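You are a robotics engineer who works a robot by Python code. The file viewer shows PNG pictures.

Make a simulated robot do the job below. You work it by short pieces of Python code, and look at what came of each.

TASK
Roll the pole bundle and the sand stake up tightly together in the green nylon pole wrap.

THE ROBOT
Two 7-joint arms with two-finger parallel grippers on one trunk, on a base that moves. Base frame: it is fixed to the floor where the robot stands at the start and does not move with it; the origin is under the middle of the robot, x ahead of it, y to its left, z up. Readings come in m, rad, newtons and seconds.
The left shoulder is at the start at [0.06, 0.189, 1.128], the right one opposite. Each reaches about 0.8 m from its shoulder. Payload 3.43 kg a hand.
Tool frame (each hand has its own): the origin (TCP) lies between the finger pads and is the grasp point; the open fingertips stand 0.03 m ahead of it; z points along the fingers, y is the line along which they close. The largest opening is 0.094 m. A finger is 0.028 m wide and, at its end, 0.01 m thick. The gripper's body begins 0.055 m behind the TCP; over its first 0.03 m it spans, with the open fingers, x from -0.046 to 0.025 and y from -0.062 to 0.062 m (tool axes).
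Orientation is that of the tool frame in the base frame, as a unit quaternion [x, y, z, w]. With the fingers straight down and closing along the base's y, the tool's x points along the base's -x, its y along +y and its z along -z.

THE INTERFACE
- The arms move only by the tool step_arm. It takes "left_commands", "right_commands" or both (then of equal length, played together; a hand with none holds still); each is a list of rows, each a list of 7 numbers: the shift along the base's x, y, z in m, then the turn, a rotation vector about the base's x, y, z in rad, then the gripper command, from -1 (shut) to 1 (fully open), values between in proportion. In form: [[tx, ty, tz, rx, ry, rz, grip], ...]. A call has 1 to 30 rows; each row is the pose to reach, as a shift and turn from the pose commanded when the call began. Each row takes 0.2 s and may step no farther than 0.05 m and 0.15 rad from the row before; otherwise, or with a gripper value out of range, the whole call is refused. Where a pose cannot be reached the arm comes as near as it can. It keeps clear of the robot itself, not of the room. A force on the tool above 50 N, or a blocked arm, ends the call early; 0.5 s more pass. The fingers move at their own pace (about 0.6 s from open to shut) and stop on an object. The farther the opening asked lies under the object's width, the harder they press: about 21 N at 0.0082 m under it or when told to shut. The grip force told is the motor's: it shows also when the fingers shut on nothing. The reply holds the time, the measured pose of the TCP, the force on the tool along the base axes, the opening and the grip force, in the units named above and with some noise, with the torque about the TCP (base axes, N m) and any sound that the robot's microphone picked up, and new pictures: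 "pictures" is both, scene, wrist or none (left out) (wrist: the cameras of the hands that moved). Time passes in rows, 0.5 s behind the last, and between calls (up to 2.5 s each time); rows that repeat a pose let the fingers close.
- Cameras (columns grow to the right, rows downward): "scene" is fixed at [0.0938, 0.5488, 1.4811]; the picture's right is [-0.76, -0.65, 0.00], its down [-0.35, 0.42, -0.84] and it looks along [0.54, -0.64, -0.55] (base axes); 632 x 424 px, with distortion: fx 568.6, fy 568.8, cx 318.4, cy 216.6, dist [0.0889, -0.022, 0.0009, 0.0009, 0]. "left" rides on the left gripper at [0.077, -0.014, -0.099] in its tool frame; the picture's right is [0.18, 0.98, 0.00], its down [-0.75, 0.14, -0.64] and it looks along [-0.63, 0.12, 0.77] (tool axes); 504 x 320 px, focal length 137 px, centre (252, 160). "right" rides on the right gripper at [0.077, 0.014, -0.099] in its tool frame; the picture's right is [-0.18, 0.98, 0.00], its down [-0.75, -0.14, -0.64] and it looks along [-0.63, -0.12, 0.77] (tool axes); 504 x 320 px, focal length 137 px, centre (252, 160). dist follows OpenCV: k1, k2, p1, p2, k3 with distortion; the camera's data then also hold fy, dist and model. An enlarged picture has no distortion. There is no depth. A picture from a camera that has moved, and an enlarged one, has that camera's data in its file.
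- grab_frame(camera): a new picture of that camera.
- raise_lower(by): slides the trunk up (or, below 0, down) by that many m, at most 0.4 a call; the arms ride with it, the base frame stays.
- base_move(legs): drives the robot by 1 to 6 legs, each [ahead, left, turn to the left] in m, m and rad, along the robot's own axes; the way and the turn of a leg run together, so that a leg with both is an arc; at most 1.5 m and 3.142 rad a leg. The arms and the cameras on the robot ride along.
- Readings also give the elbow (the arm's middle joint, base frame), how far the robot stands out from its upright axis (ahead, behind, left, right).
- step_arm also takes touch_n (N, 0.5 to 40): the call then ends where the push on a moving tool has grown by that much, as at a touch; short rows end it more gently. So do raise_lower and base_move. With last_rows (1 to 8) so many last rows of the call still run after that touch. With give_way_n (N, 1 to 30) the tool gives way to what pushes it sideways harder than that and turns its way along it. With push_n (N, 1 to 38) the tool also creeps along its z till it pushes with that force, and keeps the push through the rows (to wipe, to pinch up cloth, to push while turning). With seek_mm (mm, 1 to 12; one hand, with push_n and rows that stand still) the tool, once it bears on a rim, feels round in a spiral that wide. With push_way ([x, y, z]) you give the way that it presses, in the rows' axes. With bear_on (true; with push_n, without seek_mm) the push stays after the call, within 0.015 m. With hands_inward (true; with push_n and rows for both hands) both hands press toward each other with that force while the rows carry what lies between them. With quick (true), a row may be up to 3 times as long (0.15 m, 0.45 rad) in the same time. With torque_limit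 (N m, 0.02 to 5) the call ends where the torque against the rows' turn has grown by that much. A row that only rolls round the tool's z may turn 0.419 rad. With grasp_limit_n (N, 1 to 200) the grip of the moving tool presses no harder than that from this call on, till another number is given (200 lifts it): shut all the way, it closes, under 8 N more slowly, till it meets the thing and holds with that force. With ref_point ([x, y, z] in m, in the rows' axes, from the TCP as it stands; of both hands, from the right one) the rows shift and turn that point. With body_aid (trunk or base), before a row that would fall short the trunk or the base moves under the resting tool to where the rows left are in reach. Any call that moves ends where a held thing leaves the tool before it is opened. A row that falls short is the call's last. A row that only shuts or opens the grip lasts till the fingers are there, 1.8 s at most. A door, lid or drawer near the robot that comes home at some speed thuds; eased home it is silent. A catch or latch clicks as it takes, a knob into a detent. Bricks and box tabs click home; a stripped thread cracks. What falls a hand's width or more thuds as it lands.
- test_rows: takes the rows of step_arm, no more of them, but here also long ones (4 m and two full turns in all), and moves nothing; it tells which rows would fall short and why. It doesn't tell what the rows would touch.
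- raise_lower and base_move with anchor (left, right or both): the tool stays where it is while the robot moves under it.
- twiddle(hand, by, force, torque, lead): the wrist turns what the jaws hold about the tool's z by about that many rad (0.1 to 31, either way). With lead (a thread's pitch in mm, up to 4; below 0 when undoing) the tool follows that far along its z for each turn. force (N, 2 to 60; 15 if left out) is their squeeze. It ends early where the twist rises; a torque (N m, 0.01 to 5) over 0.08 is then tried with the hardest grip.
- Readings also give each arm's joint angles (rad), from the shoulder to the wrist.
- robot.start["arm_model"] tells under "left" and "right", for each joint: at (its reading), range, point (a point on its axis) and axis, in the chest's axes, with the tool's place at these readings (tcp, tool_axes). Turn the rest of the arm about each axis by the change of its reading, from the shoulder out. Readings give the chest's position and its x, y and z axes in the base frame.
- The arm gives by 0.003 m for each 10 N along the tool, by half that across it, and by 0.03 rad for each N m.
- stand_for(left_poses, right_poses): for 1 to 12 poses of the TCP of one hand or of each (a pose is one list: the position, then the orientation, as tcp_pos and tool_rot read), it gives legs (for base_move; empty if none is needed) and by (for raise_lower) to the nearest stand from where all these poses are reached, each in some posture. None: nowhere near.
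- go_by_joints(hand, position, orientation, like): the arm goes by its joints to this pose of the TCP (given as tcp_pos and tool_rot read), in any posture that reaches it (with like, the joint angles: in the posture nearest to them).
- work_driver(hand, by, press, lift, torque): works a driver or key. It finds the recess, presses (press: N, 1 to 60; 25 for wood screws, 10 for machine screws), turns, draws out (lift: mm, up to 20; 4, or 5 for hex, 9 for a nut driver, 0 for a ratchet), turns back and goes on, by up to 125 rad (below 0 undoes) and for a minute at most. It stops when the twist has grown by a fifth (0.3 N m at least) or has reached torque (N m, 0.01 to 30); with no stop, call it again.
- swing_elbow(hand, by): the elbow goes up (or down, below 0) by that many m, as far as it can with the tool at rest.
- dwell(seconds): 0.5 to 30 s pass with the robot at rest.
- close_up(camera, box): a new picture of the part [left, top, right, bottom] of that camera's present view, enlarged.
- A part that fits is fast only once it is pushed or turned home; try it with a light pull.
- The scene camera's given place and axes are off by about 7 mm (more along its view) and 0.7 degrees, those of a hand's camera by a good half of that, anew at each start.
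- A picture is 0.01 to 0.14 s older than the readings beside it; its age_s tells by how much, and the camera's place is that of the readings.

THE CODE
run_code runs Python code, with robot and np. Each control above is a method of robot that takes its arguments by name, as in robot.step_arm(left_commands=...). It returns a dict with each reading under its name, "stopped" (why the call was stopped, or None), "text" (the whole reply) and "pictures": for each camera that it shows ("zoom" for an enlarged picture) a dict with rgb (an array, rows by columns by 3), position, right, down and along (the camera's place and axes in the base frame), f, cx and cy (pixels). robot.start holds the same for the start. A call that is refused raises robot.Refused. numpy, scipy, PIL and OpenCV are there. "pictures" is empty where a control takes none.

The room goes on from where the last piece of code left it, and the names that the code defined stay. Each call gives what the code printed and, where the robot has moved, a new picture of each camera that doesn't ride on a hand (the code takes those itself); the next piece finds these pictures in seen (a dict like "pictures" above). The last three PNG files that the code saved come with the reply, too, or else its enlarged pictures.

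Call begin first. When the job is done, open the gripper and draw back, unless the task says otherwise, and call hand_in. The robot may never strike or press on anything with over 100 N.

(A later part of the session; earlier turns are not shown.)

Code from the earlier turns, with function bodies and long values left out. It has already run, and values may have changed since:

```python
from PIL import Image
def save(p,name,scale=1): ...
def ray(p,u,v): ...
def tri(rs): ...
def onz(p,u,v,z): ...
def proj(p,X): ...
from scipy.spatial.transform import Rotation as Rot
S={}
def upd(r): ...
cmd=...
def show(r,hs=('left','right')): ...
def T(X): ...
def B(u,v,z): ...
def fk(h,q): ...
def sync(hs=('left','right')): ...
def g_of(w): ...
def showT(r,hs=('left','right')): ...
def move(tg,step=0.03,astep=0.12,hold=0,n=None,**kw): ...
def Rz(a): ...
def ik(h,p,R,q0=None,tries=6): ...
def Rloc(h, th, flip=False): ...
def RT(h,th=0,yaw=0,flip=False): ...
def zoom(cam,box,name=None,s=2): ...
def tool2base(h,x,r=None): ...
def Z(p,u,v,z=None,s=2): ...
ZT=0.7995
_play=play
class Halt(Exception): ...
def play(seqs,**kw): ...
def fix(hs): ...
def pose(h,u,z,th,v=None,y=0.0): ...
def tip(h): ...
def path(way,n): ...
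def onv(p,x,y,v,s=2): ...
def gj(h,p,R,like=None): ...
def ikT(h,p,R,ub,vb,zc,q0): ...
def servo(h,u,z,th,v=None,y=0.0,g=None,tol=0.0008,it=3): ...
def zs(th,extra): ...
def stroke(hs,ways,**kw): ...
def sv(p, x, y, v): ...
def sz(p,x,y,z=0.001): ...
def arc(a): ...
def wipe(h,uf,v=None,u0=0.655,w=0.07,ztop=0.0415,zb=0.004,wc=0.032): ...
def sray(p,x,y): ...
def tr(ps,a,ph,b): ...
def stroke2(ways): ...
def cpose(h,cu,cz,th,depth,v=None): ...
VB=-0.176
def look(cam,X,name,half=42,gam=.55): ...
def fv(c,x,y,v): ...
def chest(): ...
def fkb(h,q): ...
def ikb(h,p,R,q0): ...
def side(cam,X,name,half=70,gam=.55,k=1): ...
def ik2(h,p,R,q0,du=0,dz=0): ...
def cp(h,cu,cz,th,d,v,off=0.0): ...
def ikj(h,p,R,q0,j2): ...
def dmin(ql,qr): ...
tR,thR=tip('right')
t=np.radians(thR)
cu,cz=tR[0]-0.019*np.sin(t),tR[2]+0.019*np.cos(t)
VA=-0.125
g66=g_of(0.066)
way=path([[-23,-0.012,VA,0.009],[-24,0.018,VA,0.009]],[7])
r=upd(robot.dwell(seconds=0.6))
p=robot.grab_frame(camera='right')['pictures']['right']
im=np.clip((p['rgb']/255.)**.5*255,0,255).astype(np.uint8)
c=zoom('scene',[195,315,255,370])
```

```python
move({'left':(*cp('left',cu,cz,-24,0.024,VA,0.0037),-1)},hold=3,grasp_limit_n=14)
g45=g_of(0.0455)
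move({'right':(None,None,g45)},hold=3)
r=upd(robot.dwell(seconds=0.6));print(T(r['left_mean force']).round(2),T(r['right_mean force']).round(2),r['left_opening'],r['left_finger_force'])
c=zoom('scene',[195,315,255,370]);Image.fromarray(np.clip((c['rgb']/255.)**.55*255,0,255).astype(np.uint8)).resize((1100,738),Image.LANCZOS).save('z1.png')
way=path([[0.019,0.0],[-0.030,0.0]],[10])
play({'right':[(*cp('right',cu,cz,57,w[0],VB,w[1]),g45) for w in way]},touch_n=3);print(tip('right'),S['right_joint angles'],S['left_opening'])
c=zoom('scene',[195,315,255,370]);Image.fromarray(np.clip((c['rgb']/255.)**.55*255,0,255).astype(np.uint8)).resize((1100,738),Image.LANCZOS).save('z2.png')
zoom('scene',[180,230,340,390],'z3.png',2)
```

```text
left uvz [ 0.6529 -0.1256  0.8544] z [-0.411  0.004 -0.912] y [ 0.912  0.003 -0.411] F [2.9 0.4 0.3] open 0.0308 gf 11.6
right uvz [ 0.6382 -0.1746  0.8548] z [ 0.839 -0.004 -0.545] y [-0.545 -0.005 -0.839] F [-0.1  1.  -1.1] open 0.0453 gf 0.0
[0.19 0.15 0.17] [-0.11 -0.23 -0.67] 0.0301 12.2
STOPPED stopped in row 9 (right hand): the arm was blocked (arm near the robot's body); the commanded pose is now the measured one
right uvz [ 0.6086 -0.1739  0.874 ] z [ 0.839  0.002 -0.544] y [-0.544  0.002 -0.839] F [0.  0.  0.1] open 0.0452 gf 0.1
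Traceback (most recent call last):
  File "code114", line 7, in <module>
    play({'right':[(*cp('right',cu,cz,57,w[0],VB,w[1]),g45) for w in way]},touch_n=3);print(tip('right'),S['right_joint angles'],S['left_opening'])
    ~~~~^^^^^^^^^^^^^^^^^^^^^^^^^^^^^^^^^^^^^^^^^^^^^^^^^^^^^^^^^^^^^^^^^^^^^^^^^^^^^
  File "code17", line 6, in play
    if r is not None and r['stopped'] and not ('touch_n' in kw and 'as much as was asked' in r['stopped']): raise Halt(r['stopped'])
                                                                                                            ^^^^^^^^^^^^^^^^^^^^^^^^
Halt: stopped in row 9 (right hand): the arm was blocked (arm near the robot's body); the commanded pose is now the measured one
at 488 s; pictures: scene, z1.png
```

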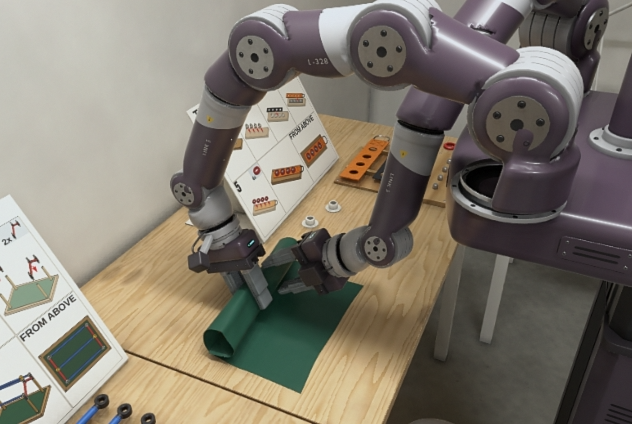

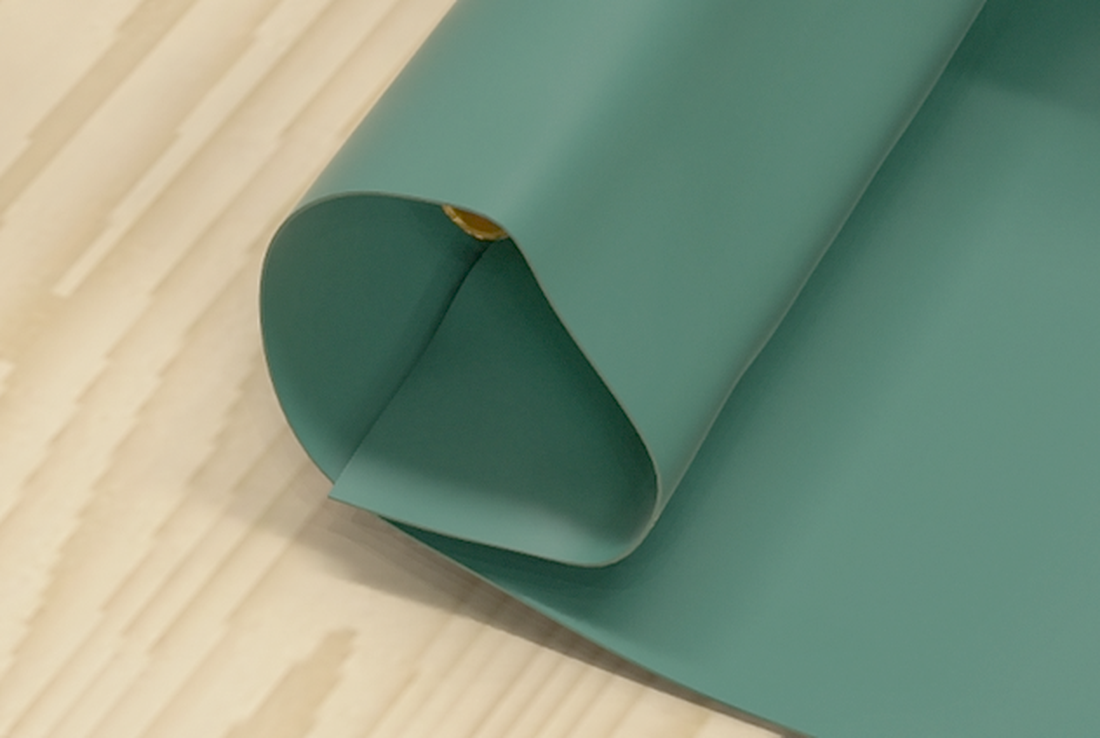

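```python
fix(['right']);t0,th0=tip('right');print(t0,th0,S['right_joint angles'])
way=path([[t0[0],t0[2],th0,t0[1]],[0.629,0.062,52,-0.185],[0.620,0.075,44,-0.225],[0.62,0.11,22,-0.29]],[3,5,6])
seq={'right':[(*pose('right',w[0],w[1],w[2],v=w[3]),g45) for w in way]}
_play(seq,test=True)
play({'right':seq['right'][:8]},touch_n=3)
if not S['stopped']: play({'right':seq['right'][8:]})
print(tip('right'),S['right_joint angles'],S['left_opening'])
c=zoom('scene',[195,315,255,370]);Image.fromarray(np.clip((c['rgb']/255.)**.55*255,0,255).astype(np.uint8)).resize((1100,738),Image.LANCZOS).save('z2.png')
zoom('scene',[180,230,340,390],'z3.png',2)
```

```text
[ 0.6334 -0.1746  0.0572] 57.0 [-1.129, 0.948, 1.087, 0.829, -1.826, 0.902, 1.253]
every row is in reach
right uvz [ 0.6005 -0.2273  0.8958] z [ 0.692  0.004 -0.722] y [-0.722  0.    -0.692] F [-0.   0.2  0.7] open 0.0452 gf 0.0
right uvz [ 0.608  -0.2894  0.9378] z [ 0.378  0.01  -0.926] y [-0.926 -0.004 -0.378] F [-0.  -0.5 -0.2] open 0.0452 gf 0.1
(array([ 0.6193, -0.2891,  0.1105]), 22.2) [-0.705, 0.41, 1.005, 1.475, -1.794, 0.25, 0.894] 0.0301
at 493 s; pictures: scene, z2.png, z3.png
```

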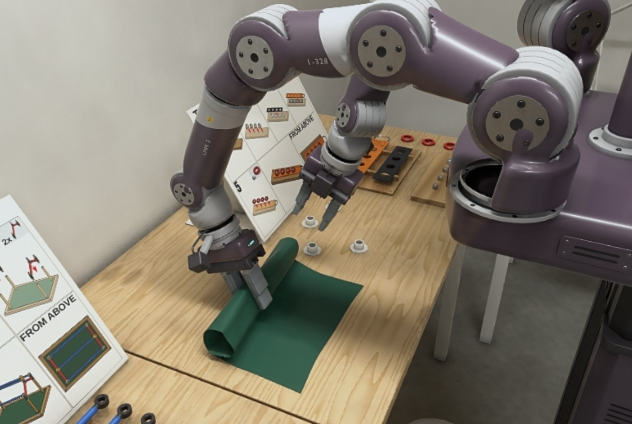

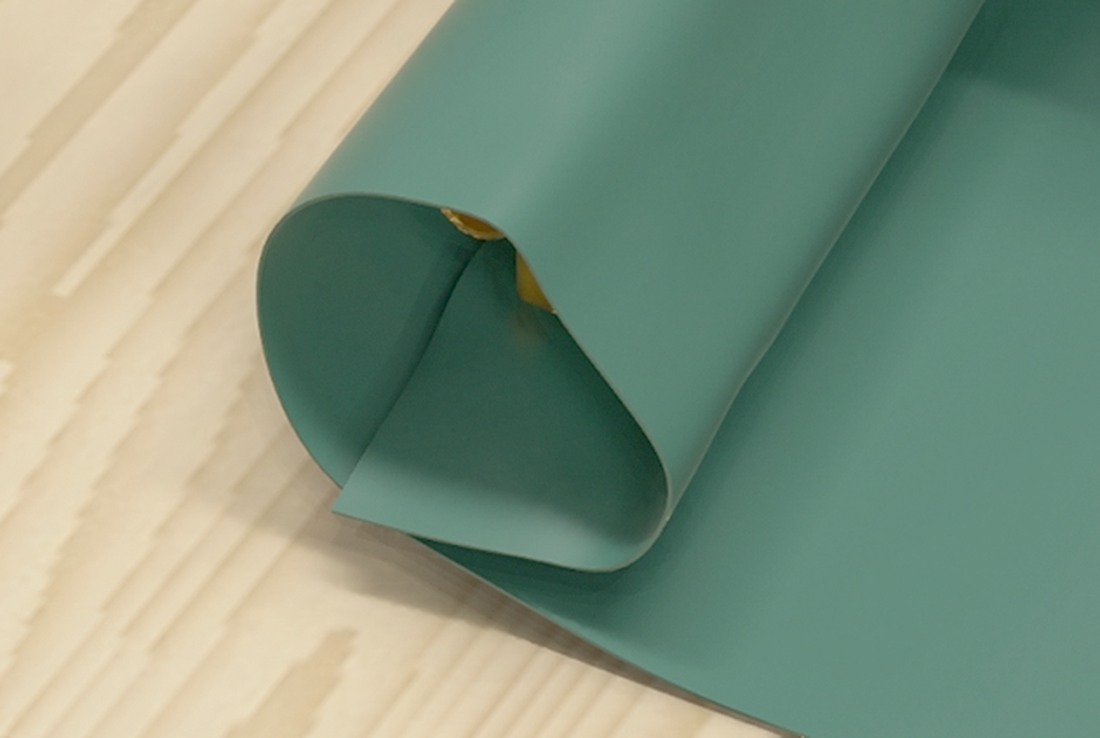

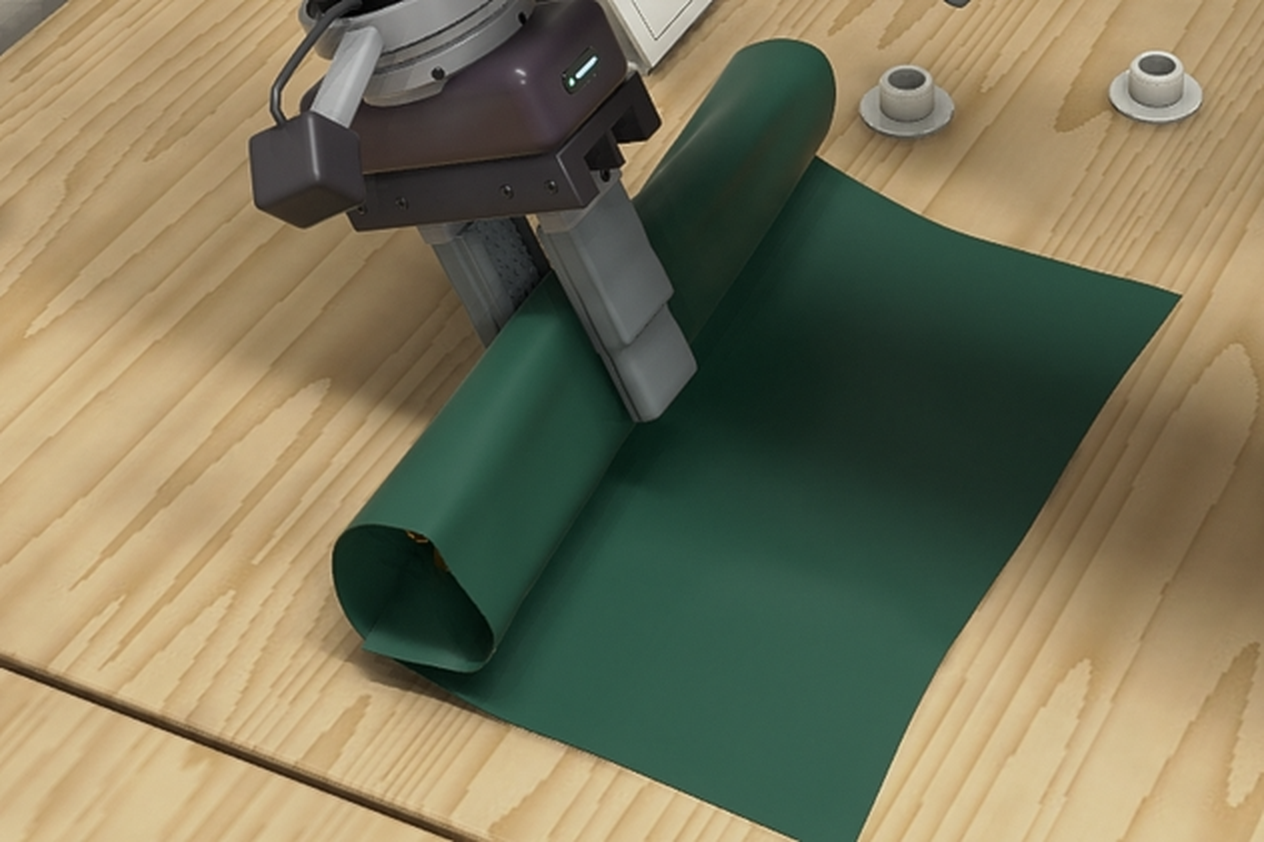

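```python
Uv=B(1,0,0)-B(0,0,0)
Rr=Rot.from_rotvec(Uv*np.radians(35))*RT('right',0)
pr=B(0.615,-0.315,ZT+0.075)
n=8;p0,R0=cmd['right']['p'],cmd['right']['R'];rv=(Rr*R0.inv()).as_rotvec()
seq={'right':[(p0+(pr-p0)*(i+1)/n,Rot.from_rotvec(rv*(i+1)/n)*R0,g_of(0.09)) for i in range(n)]}
_play(seq,test=True)
play(seq);print(S['right_joint angles'])
c=look('right',B(0.645,-0.275,ZT+0.04),'z2.png',half=42)
```

```text
every row is in reach
right uvz [ 0.614  -0.3152  0.8741] z [-0.003  0.575 -0.818] y [-1.     0.001  0.004] F [-0.2  0.1  0. ] open 0.0902 gf 0.1
[-0.209, 0.538, 1.478, 0.752, -1.892, -0.635, 0.648]
at 496 s; pictures: scene, z2.png
```

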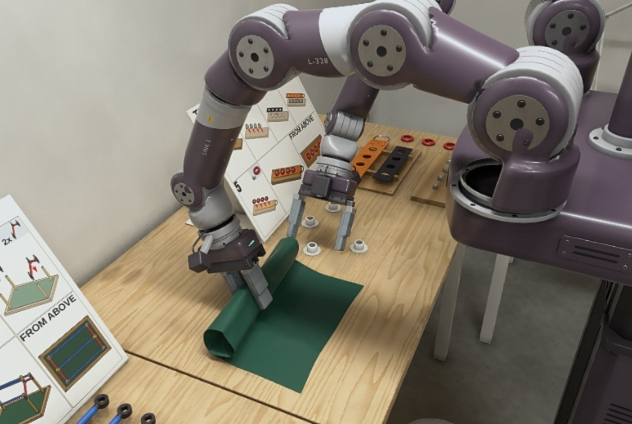

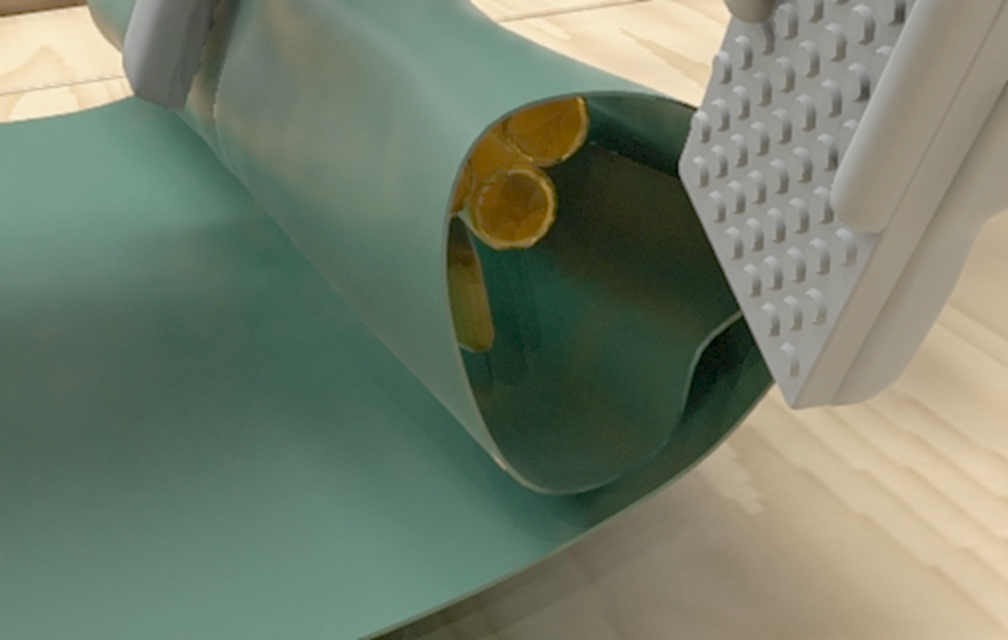

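```python
move({'right':(B(0.638,-0.318,ZT+0.078),None,None)},quiet=True)
fix(['left']);tL,thL=tip('left');t=np.radians(thL)
cu,cz=tL[0]-0.024*np.sin(t),tL[2]+0.024*np.cos(t);print(cu,cz,thL,tL)
ths=np.linspace(thL,80,27)[1:];czs=np.linspace(cz,0.042,27)[1:];vs=np.minimum(1,np.arange(1,27)/5)*(-0.1258-tL[1])+tL[1]
seqL={'left':[(*cpose('left',cu,z,t,0.024,v),-1) for t,z,v in zip(ths,czs,vs)]}
_play(seqL,test=True)
play({'left':seqL['left'][:13]});print(tip('left'),S['left_joint angles'])
c=look('right',B(0.65,-0.275,ZT+0.04),'z1.png',half=42)
def lend(name):
    c=zoom('scene',[190,315,250,370]);Image.fromarray(np.clip((c['rgb']/255.)**.55*255,0,255).astype(np.uint8)).resize((1100,738),Image.LANCZOS).save(name)
lend('z2.png')
```

```text
0.6505616794338193 0.04832509098342242 -24.0 [ 0.6408 -0.1251  0.0264]
every row is in reach
left uvz [ 0.6476 -0.1256  0.8485] z [ 0.466 -0.    -0.885] y [ 0.885 -0.003  0.466] F [-1.  -0.6  0.6] open 0.0292 gf 11.5
(array([ 0.6615, -0.1256,  0.0224]), 27.7) [0.002, 0.843, 0.81, 1.628, -0.003, -0.627, -1.574]
at 501 s; pictures: scene, z1.png, z2.png
```

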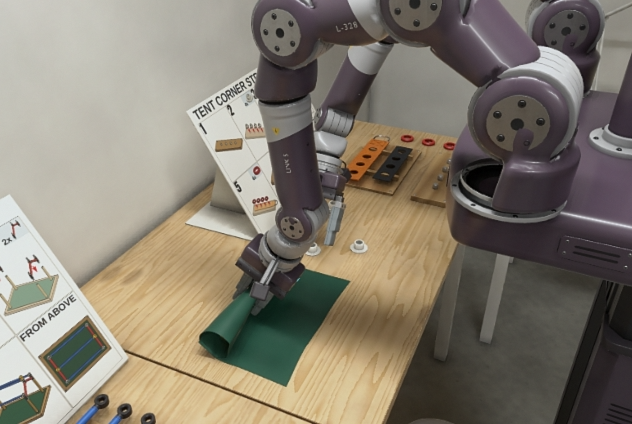

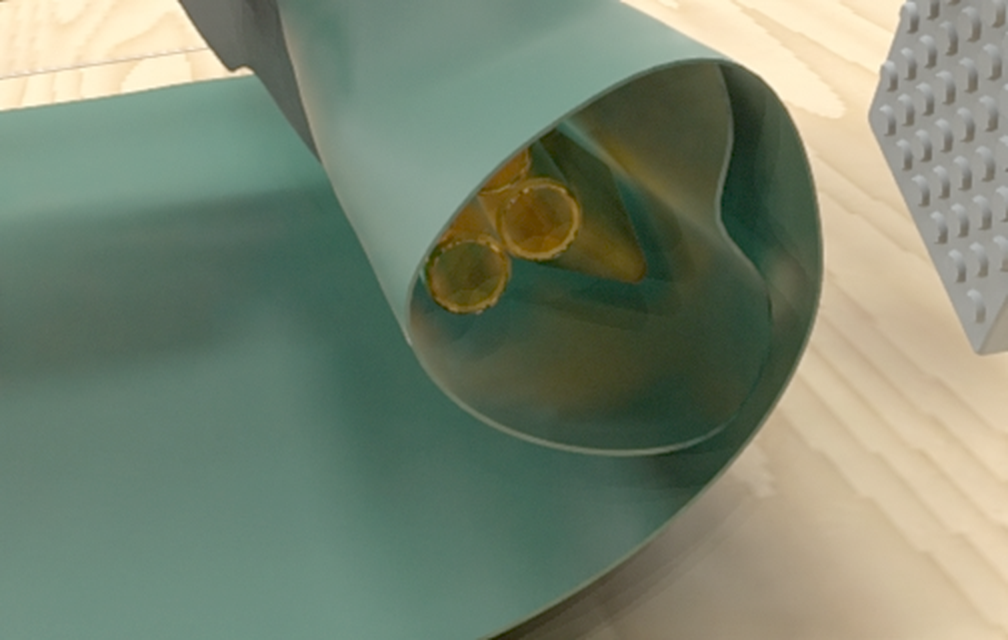

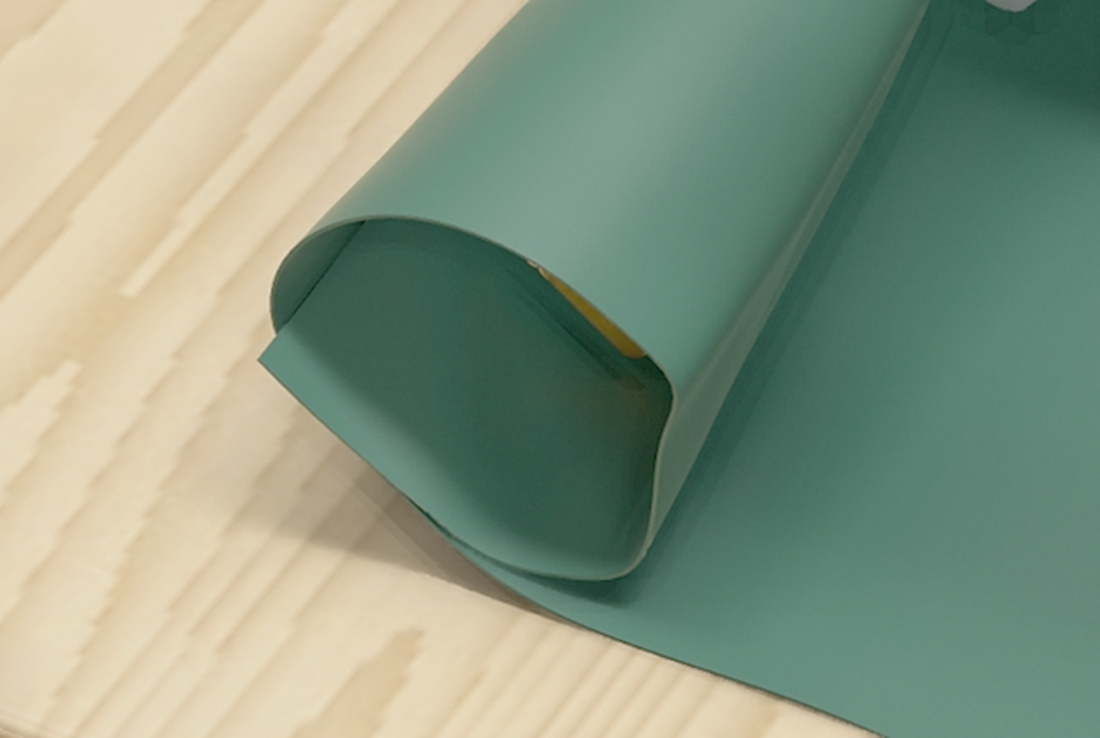

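```python
play({'left':seqL['left'][13:]},touch_n=4);print(tip('left'),S['left_joint angles'])
c=look('right',B(0.655,-0.275,ZT+0.04),'z1.png',half=42)
lend('z2.png')
zoom('scene',[180,230,340,390],'z3.png',2)
```

```text
left uvz [ 0.6436 -0.1259  0.843 ] z [ 0.985 -0.002 -0.174] y [ 0.174 -0.003  0.985] F [-0.4 -0.4  1.2] open 0.0282 gf 12.4
(array([ 0.6731, -0.1259,  0.0383]), 80.0) [0.007, 1.346, 1.073, 1.119, -0.01, -1.794, -1.576]
at 504 s; pictures: scene, z1.png, z2.png, z3.png
```

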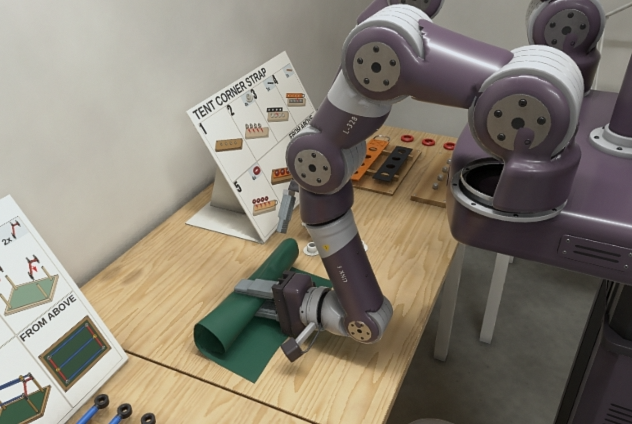

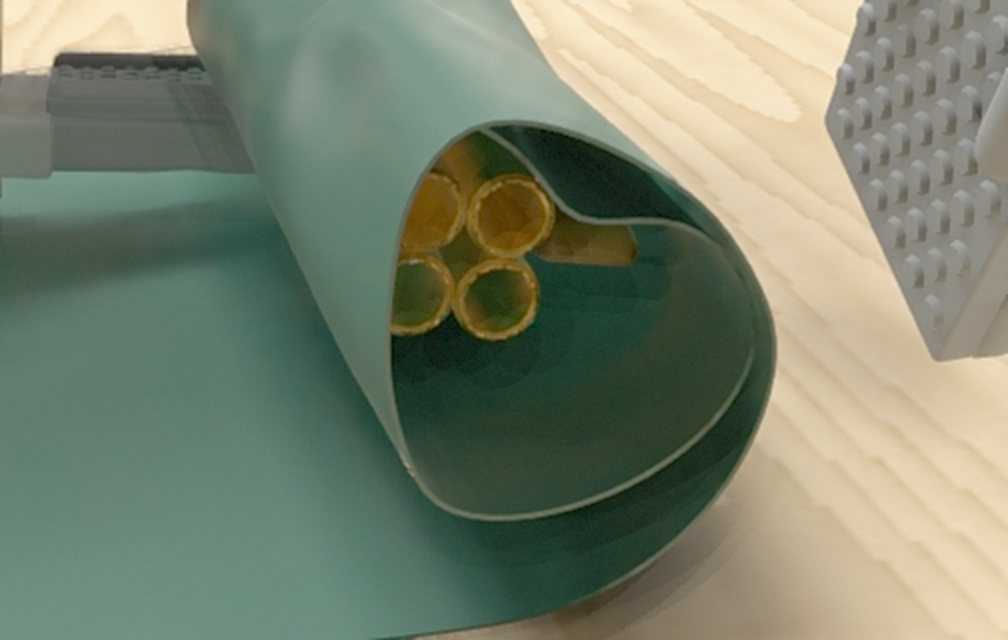

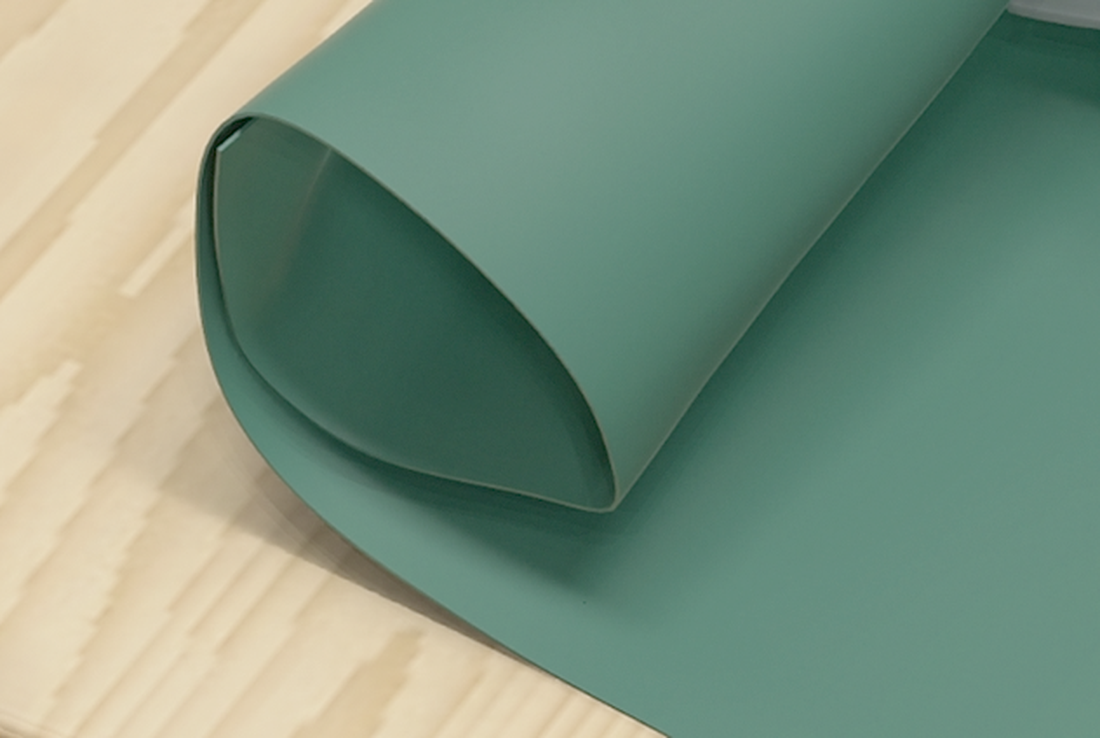

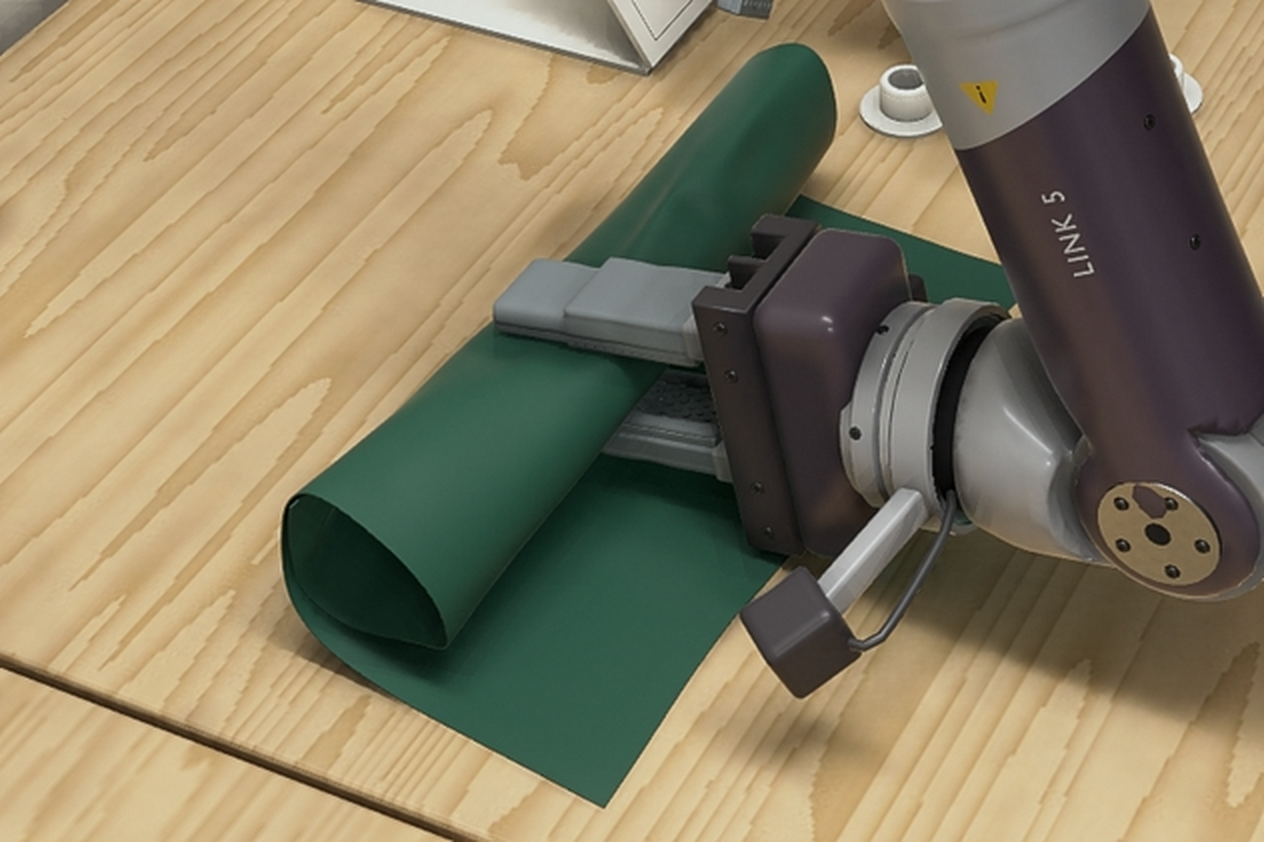

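```python
cz3=zoom('scene',[180,230,340,390],'z3.png',2)
print(cz3['rgb'].shape)
```

```text
(421, 632, 3)
at 504 s; pictures: z3.png
```

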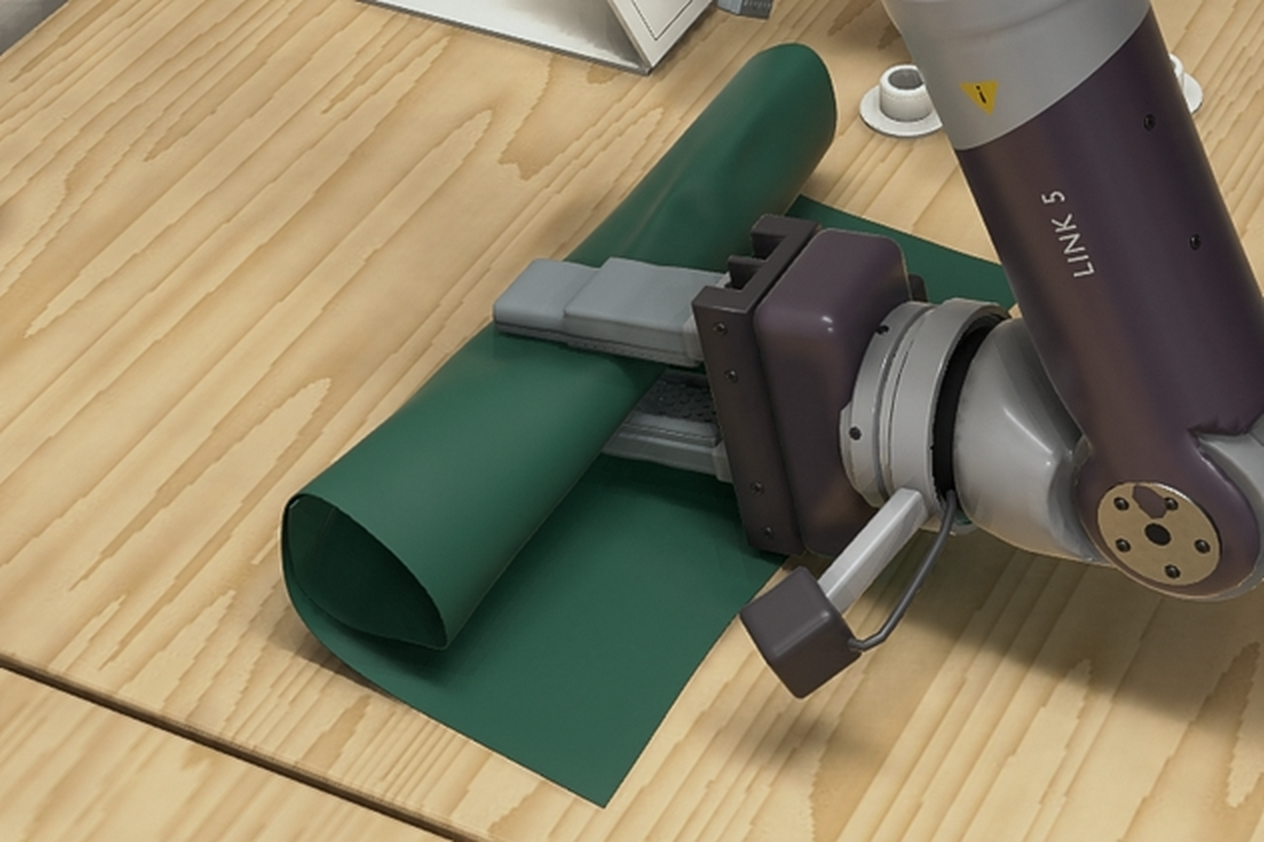

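```python
for xy in [(605,807),(700,660),(782,562),(480,738),(400,700),(803,196),(1003,262)]: print(xy,sz(cz3,*xy))
loop=[(292,504),(289,545),(300,590),(345,628),(400,641),(445,649),(438,605),(405,558),(355,516),(305,494),(287,503),(281,550),(290,605),(330,655),(400,700)]
for v in(-0.008,-0.015):
    P=np.array([sv(cz3,*xy,v) for xy in loop]);print(v,P.tolist(),np.cumsum(np.linalg.norm(np.diff(P,axis=0),axis=1)).round(3))
c=look('right',B(0.655,-0.275,ZT+0.04),'z1.png',half=42)
pts=[(485,130),(550,190),(590,220),(680,228),(745,290),(745,370),(680,460),(560,510),(460,515),(410,465),(388,350),(400,240),(440,160),(490,120),(600,135),(720,220),(775,340),(740,480),(620,580),(500,620)]
Pr=np.array([onv(c,1008-x,640-y,-0.283) for x,y in pts]);print(Pr.tolist(),np.cumsum(np.linalg.norm(np.diff(Pr,axis=0),axis=1)).round(3))
print([onv(c,1008-x,640-y,-0.259) for x,y in [(510,217),(497,298),(410,295),(424,212)]], onv(c,1008-630,640-245,-0.25))
p=robot.grab_frame(camera='right')['pictures']['right'];im=np.clip((p['rgb']/255.)**.6*255,0,255).astype(np.uint8)[::-1,::-1]
Image.fromarray(im).resize((1008,640),Image.LANCZOS).save('z2.png');pR=p
```

```text
(605, 807) [0.5732 0.0022 0.001 ]
(700, 660) [ 0.5754 -0.0584  0.001 ]
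(782, 562) [ 0.5717 -0.105   0.001 ]
(480, 738) [ 0.6191 -0.0047  0.001 ]
(400, 700) [ 0.6485 -0.0072  0.001 ]
(803, 196) [ 0.6491 -0.2718  0.001 ]
(1003, 262) [ 0.5681 -0.2678  0.001 ]
-0.008 [[0.678, 0.0676], [0.6816, 0.0498], [0.6802, 0.0322], [0.6656, 0.0228], [0.6461, 0.026], [0.6303, 0.0297], [0.6308, 0.0472], [0.6402, 0.0619], [0.6559, 0.0718], [0.6727, 0.0736], [0.6798, 0.0672], [0.6849, 0.0465], [0.6849, 0.024], [0.6728, 0.0084], [0.6491, -0.0]] [0.018 0.036 0.053 0.073 0.089 0.107 0.124 0.143 0.16  0.169 0.19  0.213
 0.233 0.258]
-0.015 [[0.6841, 0.059], [0.6877, 0.041], [0.6863, 0.0231], [0.6715, 0.0136], [0.6517, 0.0168], [0.6357, 0.0206], [0.6362, 0.0384], [0.6458, 0.0532], [0.6617, 0.0633], [0.6787, 0.0651], [0.6859, 0.0587], [0.691, 0.0376], [0.6911, 0.0148], [0.6788, -0.001], [0.6548, -0.0096]] [0.018 0.036 0.054 0.074 0.09  0.108 0.126 0.145 0.162 0.171 0.193 0.216
 0.236 0.261]
[[0.6541, 0.0637], [0.6603, 0.0562], [0.6642, 0.0522], [0.6738, 0.0497], [0.6805, 0.0414], [0.6801, 0.0321], [0.6721, 0.0228], [0.6583, 0.0194], [0.6473, 0.021], [0.6426, 0.028], [0.6417, 0.0415], [0.6442, 0.0534], [0.6492, 0.0612], [0.6547, 0.0646], [0.666, 0.0612], [0.6782, 0.0498], [0.6836, 0.035], [0.6788, 0.019], [0.6644, 0.0094], [0.6505, 0.0073]] [0.01  0.015 0.025 0.036 0.045 0.057 0.072 0.083 0.091 0.105 0.117 0.126
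 0.133 0.144 0.161 0.177 0.194 0.211 0.225]
[array([0.6608, 0.0445]), array([0.6582, 0.0345]), array([0.6478, 0.0367]), array([0.6506, 0.0468])] [0.6777 0.0346]
at 504 s; pictures: z1.png, z2.png
```

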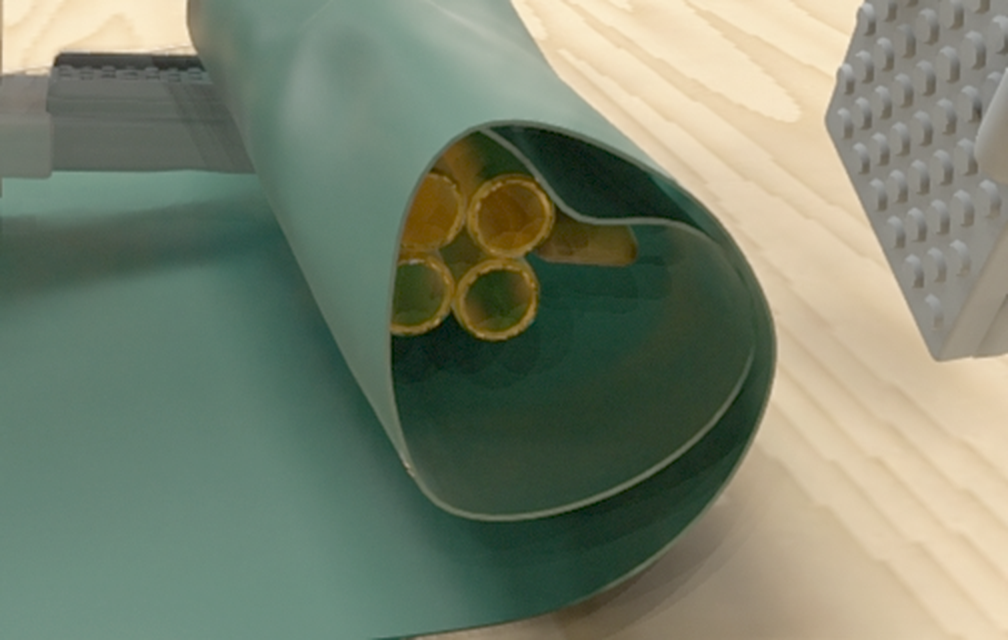

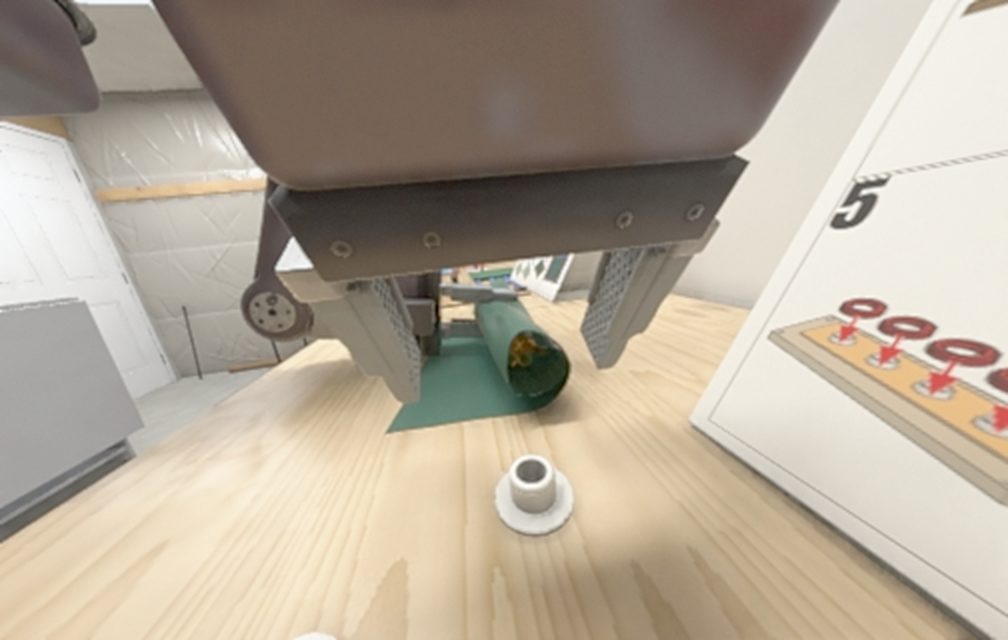

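```python
Rr2=Rot.from_rotvec(Uv*np.radians(47))*RT('right',0)
pr=B(0.662,-0.325,ZT+0.066)
n=6;p0,R0=cmd['right']['p'],cmd['right']['R'];rv=(Rr2*R0.inv()).as_rotvec()
seq={'right':[(p0+(pr-p0)*(i+1)/n,Rot.from_rotvec(rv*(i+1)/n)*R0,g_of(0.07)) for i in range(n)]}
_play(seq,test=True)
play(seq,touch_n=3);print(S['right_joint angles'])
c=look('right',B(0.662,-0.265,ZT+0.04),'z1.png',half=30,gam=.45)
```

```text
every row is in reach
right uvz [ 0.6625 -0.324   0.8662] z [-0.002  0.734 -0.679] y [-1.     0.002  0.005] F [0.1 0.2 0.7] open 0.0703 gf 0.0
[-0.077, 0.866, 1.234, 0.625, -1.868, -0.871, 0.56]
at 506 s; pictures: scene, z1.png
```

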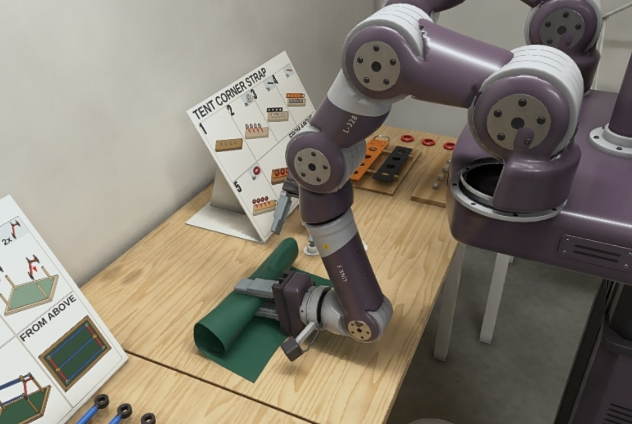

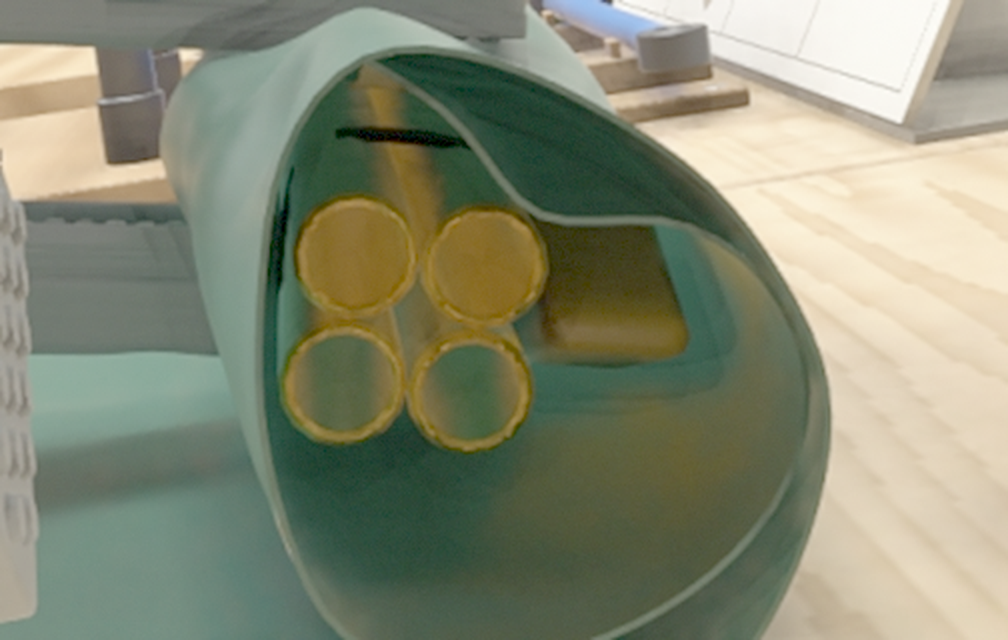

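```python
print([onv(c,1008-x,640-y,-0.259) for x,y in [(355,256),(485,267),(344,384),(471,391)]],onv(c,1008-688,640-340,-0.252),onv(c,1008-548,640-340,-0.252))
print('finger tip top',onv(c,1008-528,640-36,-0.140),'expected',0.6731+0.0141*np.cos(np.radians(80)),0.0383+0.0141*np.sin(np.radians(80)))
print('pole groove at band',onv(c,1008-398,640-135,-0.20))
# up and back to upright
Rv=RT('right',-5)
n=7;p0,R0=cmd['right']['p'],cmd['right']['R'];pr=B(0.655,-0.29,ZT+0.135);rv=(Rv*R0.inv()).as_rotvec()
seq={'right':[(p0+(pr-p0)*min(1,(i+1)/4)*np.array([0,0,1])+(pr-p0)*(i+1)/n*np.array([1,1,0]),Rot.from_rotvec(rv*(i+1)/n)*R0,g_of(0.066)) for i in range(n)]}
_play(seq,test=True)
print(S['right_joint angles'])
```

```text
[array([0.6507, 0.0453]), array([0.6614, 0.0426]), array([0.6482, 0.0347]), array([0.6587, 0.0323])] [0.6788 0.0319] [0.6664 0.034 ]
finger tip top [0.6796 0.0512] expected 0.6755484393051038 0.052185789317472135
pole groove at band [0.6579 0.0477]
right hand would fall short: row 7 (row 7: joint 5 at its end (1 is at the shoulder); short by 0.005 m and 0.105 rad; another posture of the arm reaches the last pose; with body_aid the robot looks for a place from which the rows are in reach)
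[-0.077, 0.866, 1.234, 0.625, -1.868, -0.871, 0.56]
at 506 s; pictures: scene
```

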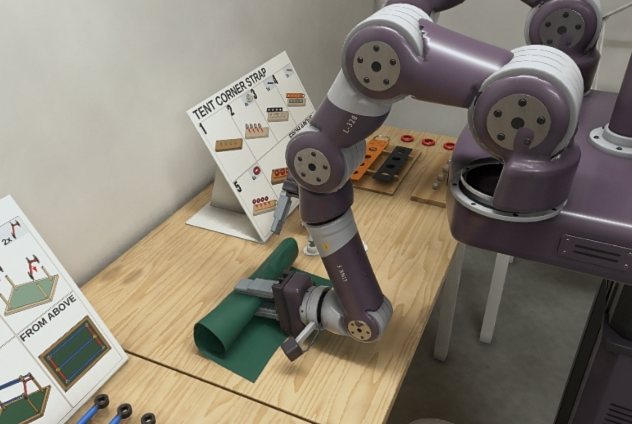

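```python
g66=g_of(0.066)
p1,R1=pose('right',0.62,0.12,22,v=-0.29)
n=9;p0,R0=cmd['right']['p'],cmd['right']['R'];rv=(R1*R0.inv()).as_rotvec()
s1=[(p0+(p1-p0)*min(1,(i+1)/5)*np.array([0,0,1])+(p1-p0)*(i+1)/n*np.array([1,1,0]),Rot.from_rotvec(rv*(i+1)/n)*R0,g66) for i in range(n)]
cu,cz=0.658,0.041
pS,_=cpose('right',cu,cz,-10,-0.05,VB)
way=path([[0.62,0.12,22,-0.29],[0.65,0.11,14,-0.215],[0.66,0.10,0,-0.185],[cu+0.05*np.sin(np.radians(10)),cz+0.05*np.cos(np.radians(10)),-10,VB]],[5,6,4])
s2=[(*pose('right',w[0],w[1],w[2],v=w[3]),g66) for w in way]
_play({'right':s1+s2},test=True)
play({'right':s1});print(S['right_joint angles'])
play({'right':s2[:5]});print(S['right_joint angles'],dmin(np.array(S['left_joint angles']),np.array(S['right_joint angles'])))
play({'right':s2[5:]});print(S['right_joint angles'],dmin(np.array(S['left_joint angles']),np.array(S['right_joint angles'])),tip('right'))
c=look('right',B(0.658,-0.20,ZT+0.04),'z1.png',half=70)
zoom('scene',[180,230,340,390],'z3.png',2)
```

```text
every row is in reach
right uvz [ 0.6079 -0.2895  0.9499] z [ 0.374  0.    -0.927] y [-0.927  0.005 -0.374] F [-0.8 -0.3  0.2] open 0.0661 gf 0.0
[-0.709, 0.403, 0.963, 1.508, -1.689, 0.25, 0.799]
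right uvz [ 0.643  -0.2151  0.9408] z [ 0.247  0.006 -0.969] y [-0.969 -0.    -0.247] F [ 0.1 -0.5  1.2] open 0.0661 gf 0.2
[-0.745, 1.038, 0.002, 1.717, -0.709, 0.257, -0.148] 0.11984831016220089
right uvz [ 0.67   -0.1752  0.922 ] z [-0.169  0.002 -0.986] y [-0.986 -0.     0.169] F [-0.7 -0.3 -0.4] open 0.0661 gf 0.0
[-0.658, 1.433, -0.204, 1.121, 0.129, 0.93, -0.997] 0.1718725796759707 (array([ 0.665 , -0.1752,  0.0929]), -9.7)
at 513 s; pictures: scene, z1.png, z3.png
```

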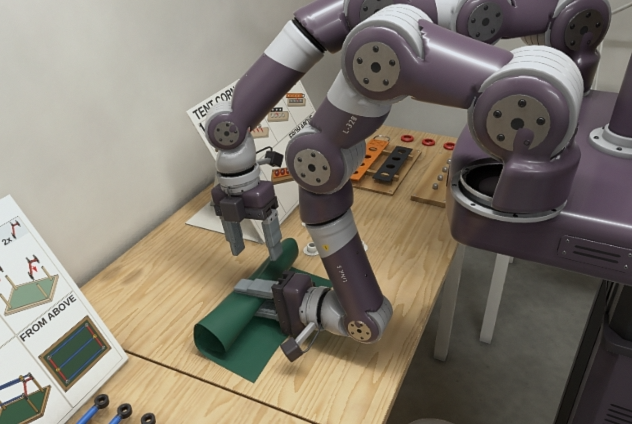

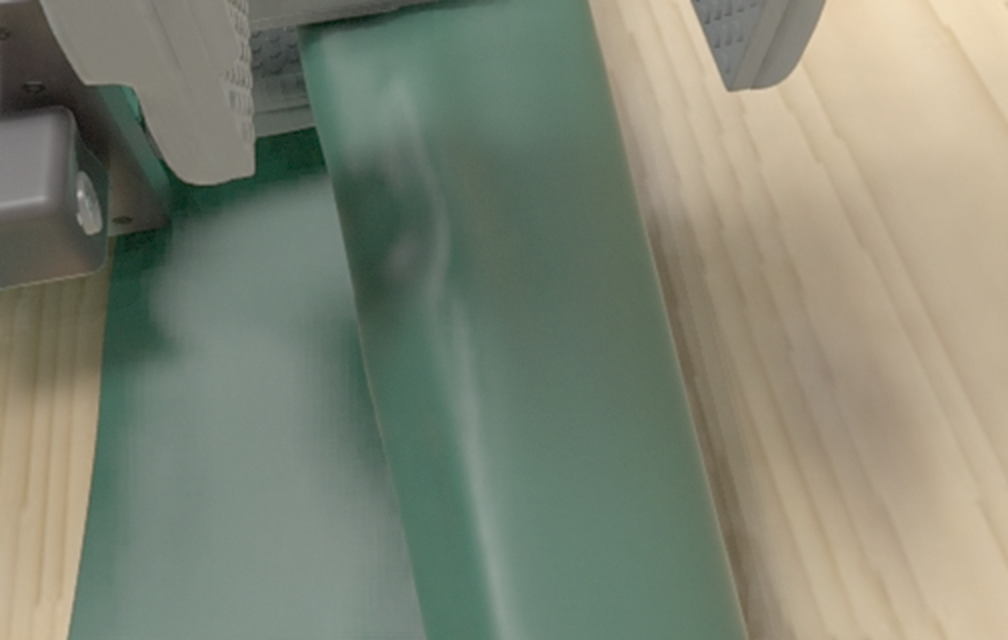

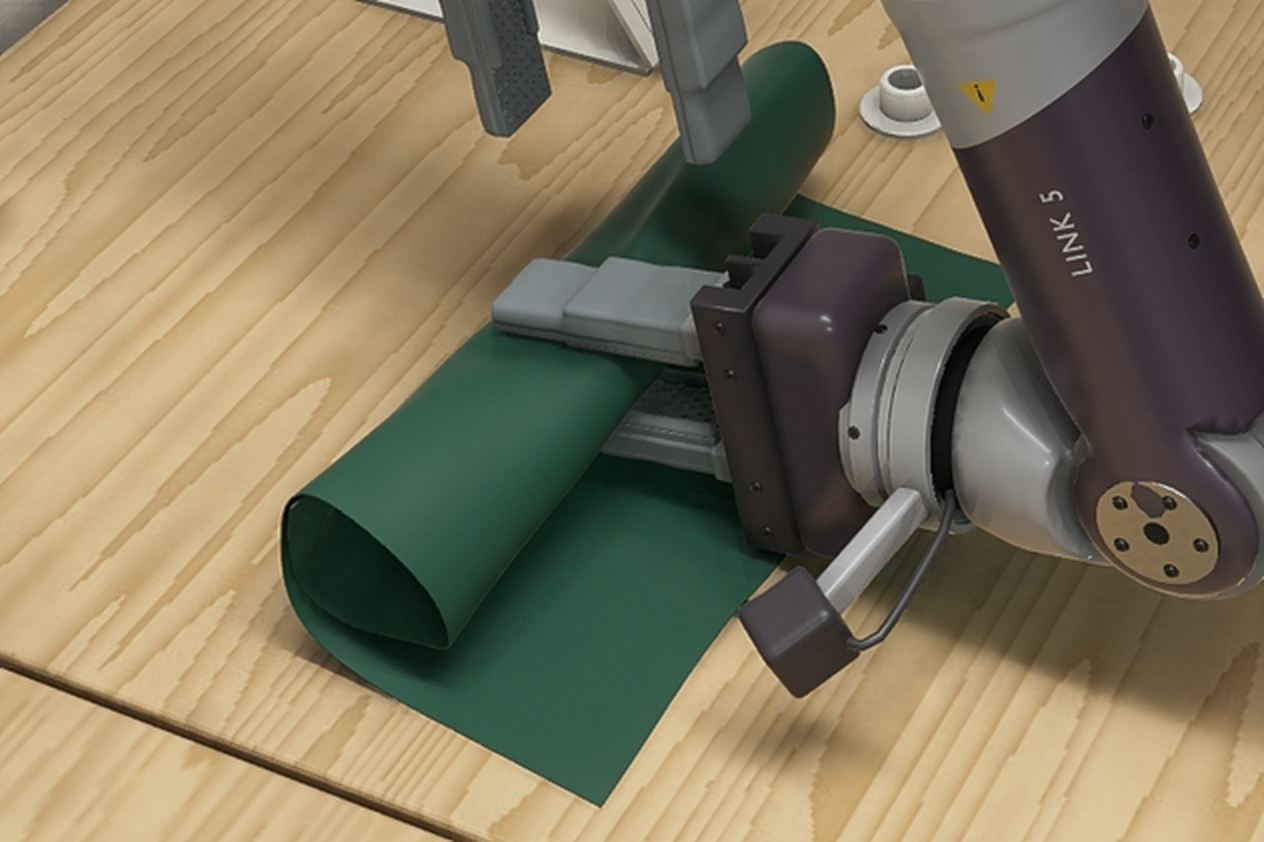

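```python
fix(['right'])
cu,cz=0.658,0.0405
move({'right':(*cp('right',cu,cz,-10,0.004,VB,0.002),g66)},step=.006,touch_n=3);print(tip('right'),S['right_joint angles'])
c=look('right',B(0.658,-0.20,ZT+0.04),'z1.png',half=70)
if not S['stopped']:
    play({'right':[(*cp('right',cu,cz,-10,0.004,VB,0.002*(w-.046)/.02),g_of(w)) for w in (.062,.058,.054,.050,.046,.046,.046)]})
    r=upd(robot.dwell(seconds=0.6));print(T(r['left_mean force']).round(2),T(r['right_mean force']).round(2),r['right_opening'],r['right_finger_force'])
c=look('right',B(0.658,-0.20,ZT+0.04),'z2.png',half=70)
zoom('scene',[180,230,340,390],'z3.png',2)
```

```text
right uvz [ 0.6672 -0.1747  0.8655] z [-0.178 -0.006 -0.984] y [-0.984  0.     0.178] F [-0.3  0.1 -0.3] open 0.0661 gf 0.2
(array([ 0.6618, -0.1749,  0.0365]), -10.3) [-0.663, 1.583, -0.187, 0.974, 0.134, 0.918, -0.997]
right uvz [ 0.6619 -0.1767  0.8652] z [-0.178  0.004 -0.984] y [-0.984 -0.     0.178] F [ 0.2  0.  -0.1] open 0.0452 gf 0.0
[ 0.09  0.6  -0.47] [-0.05  0.52 -0.04] 0.0452 0.4
at 523 s; pictures: scene, z1.png, z2.png, z3.png
```

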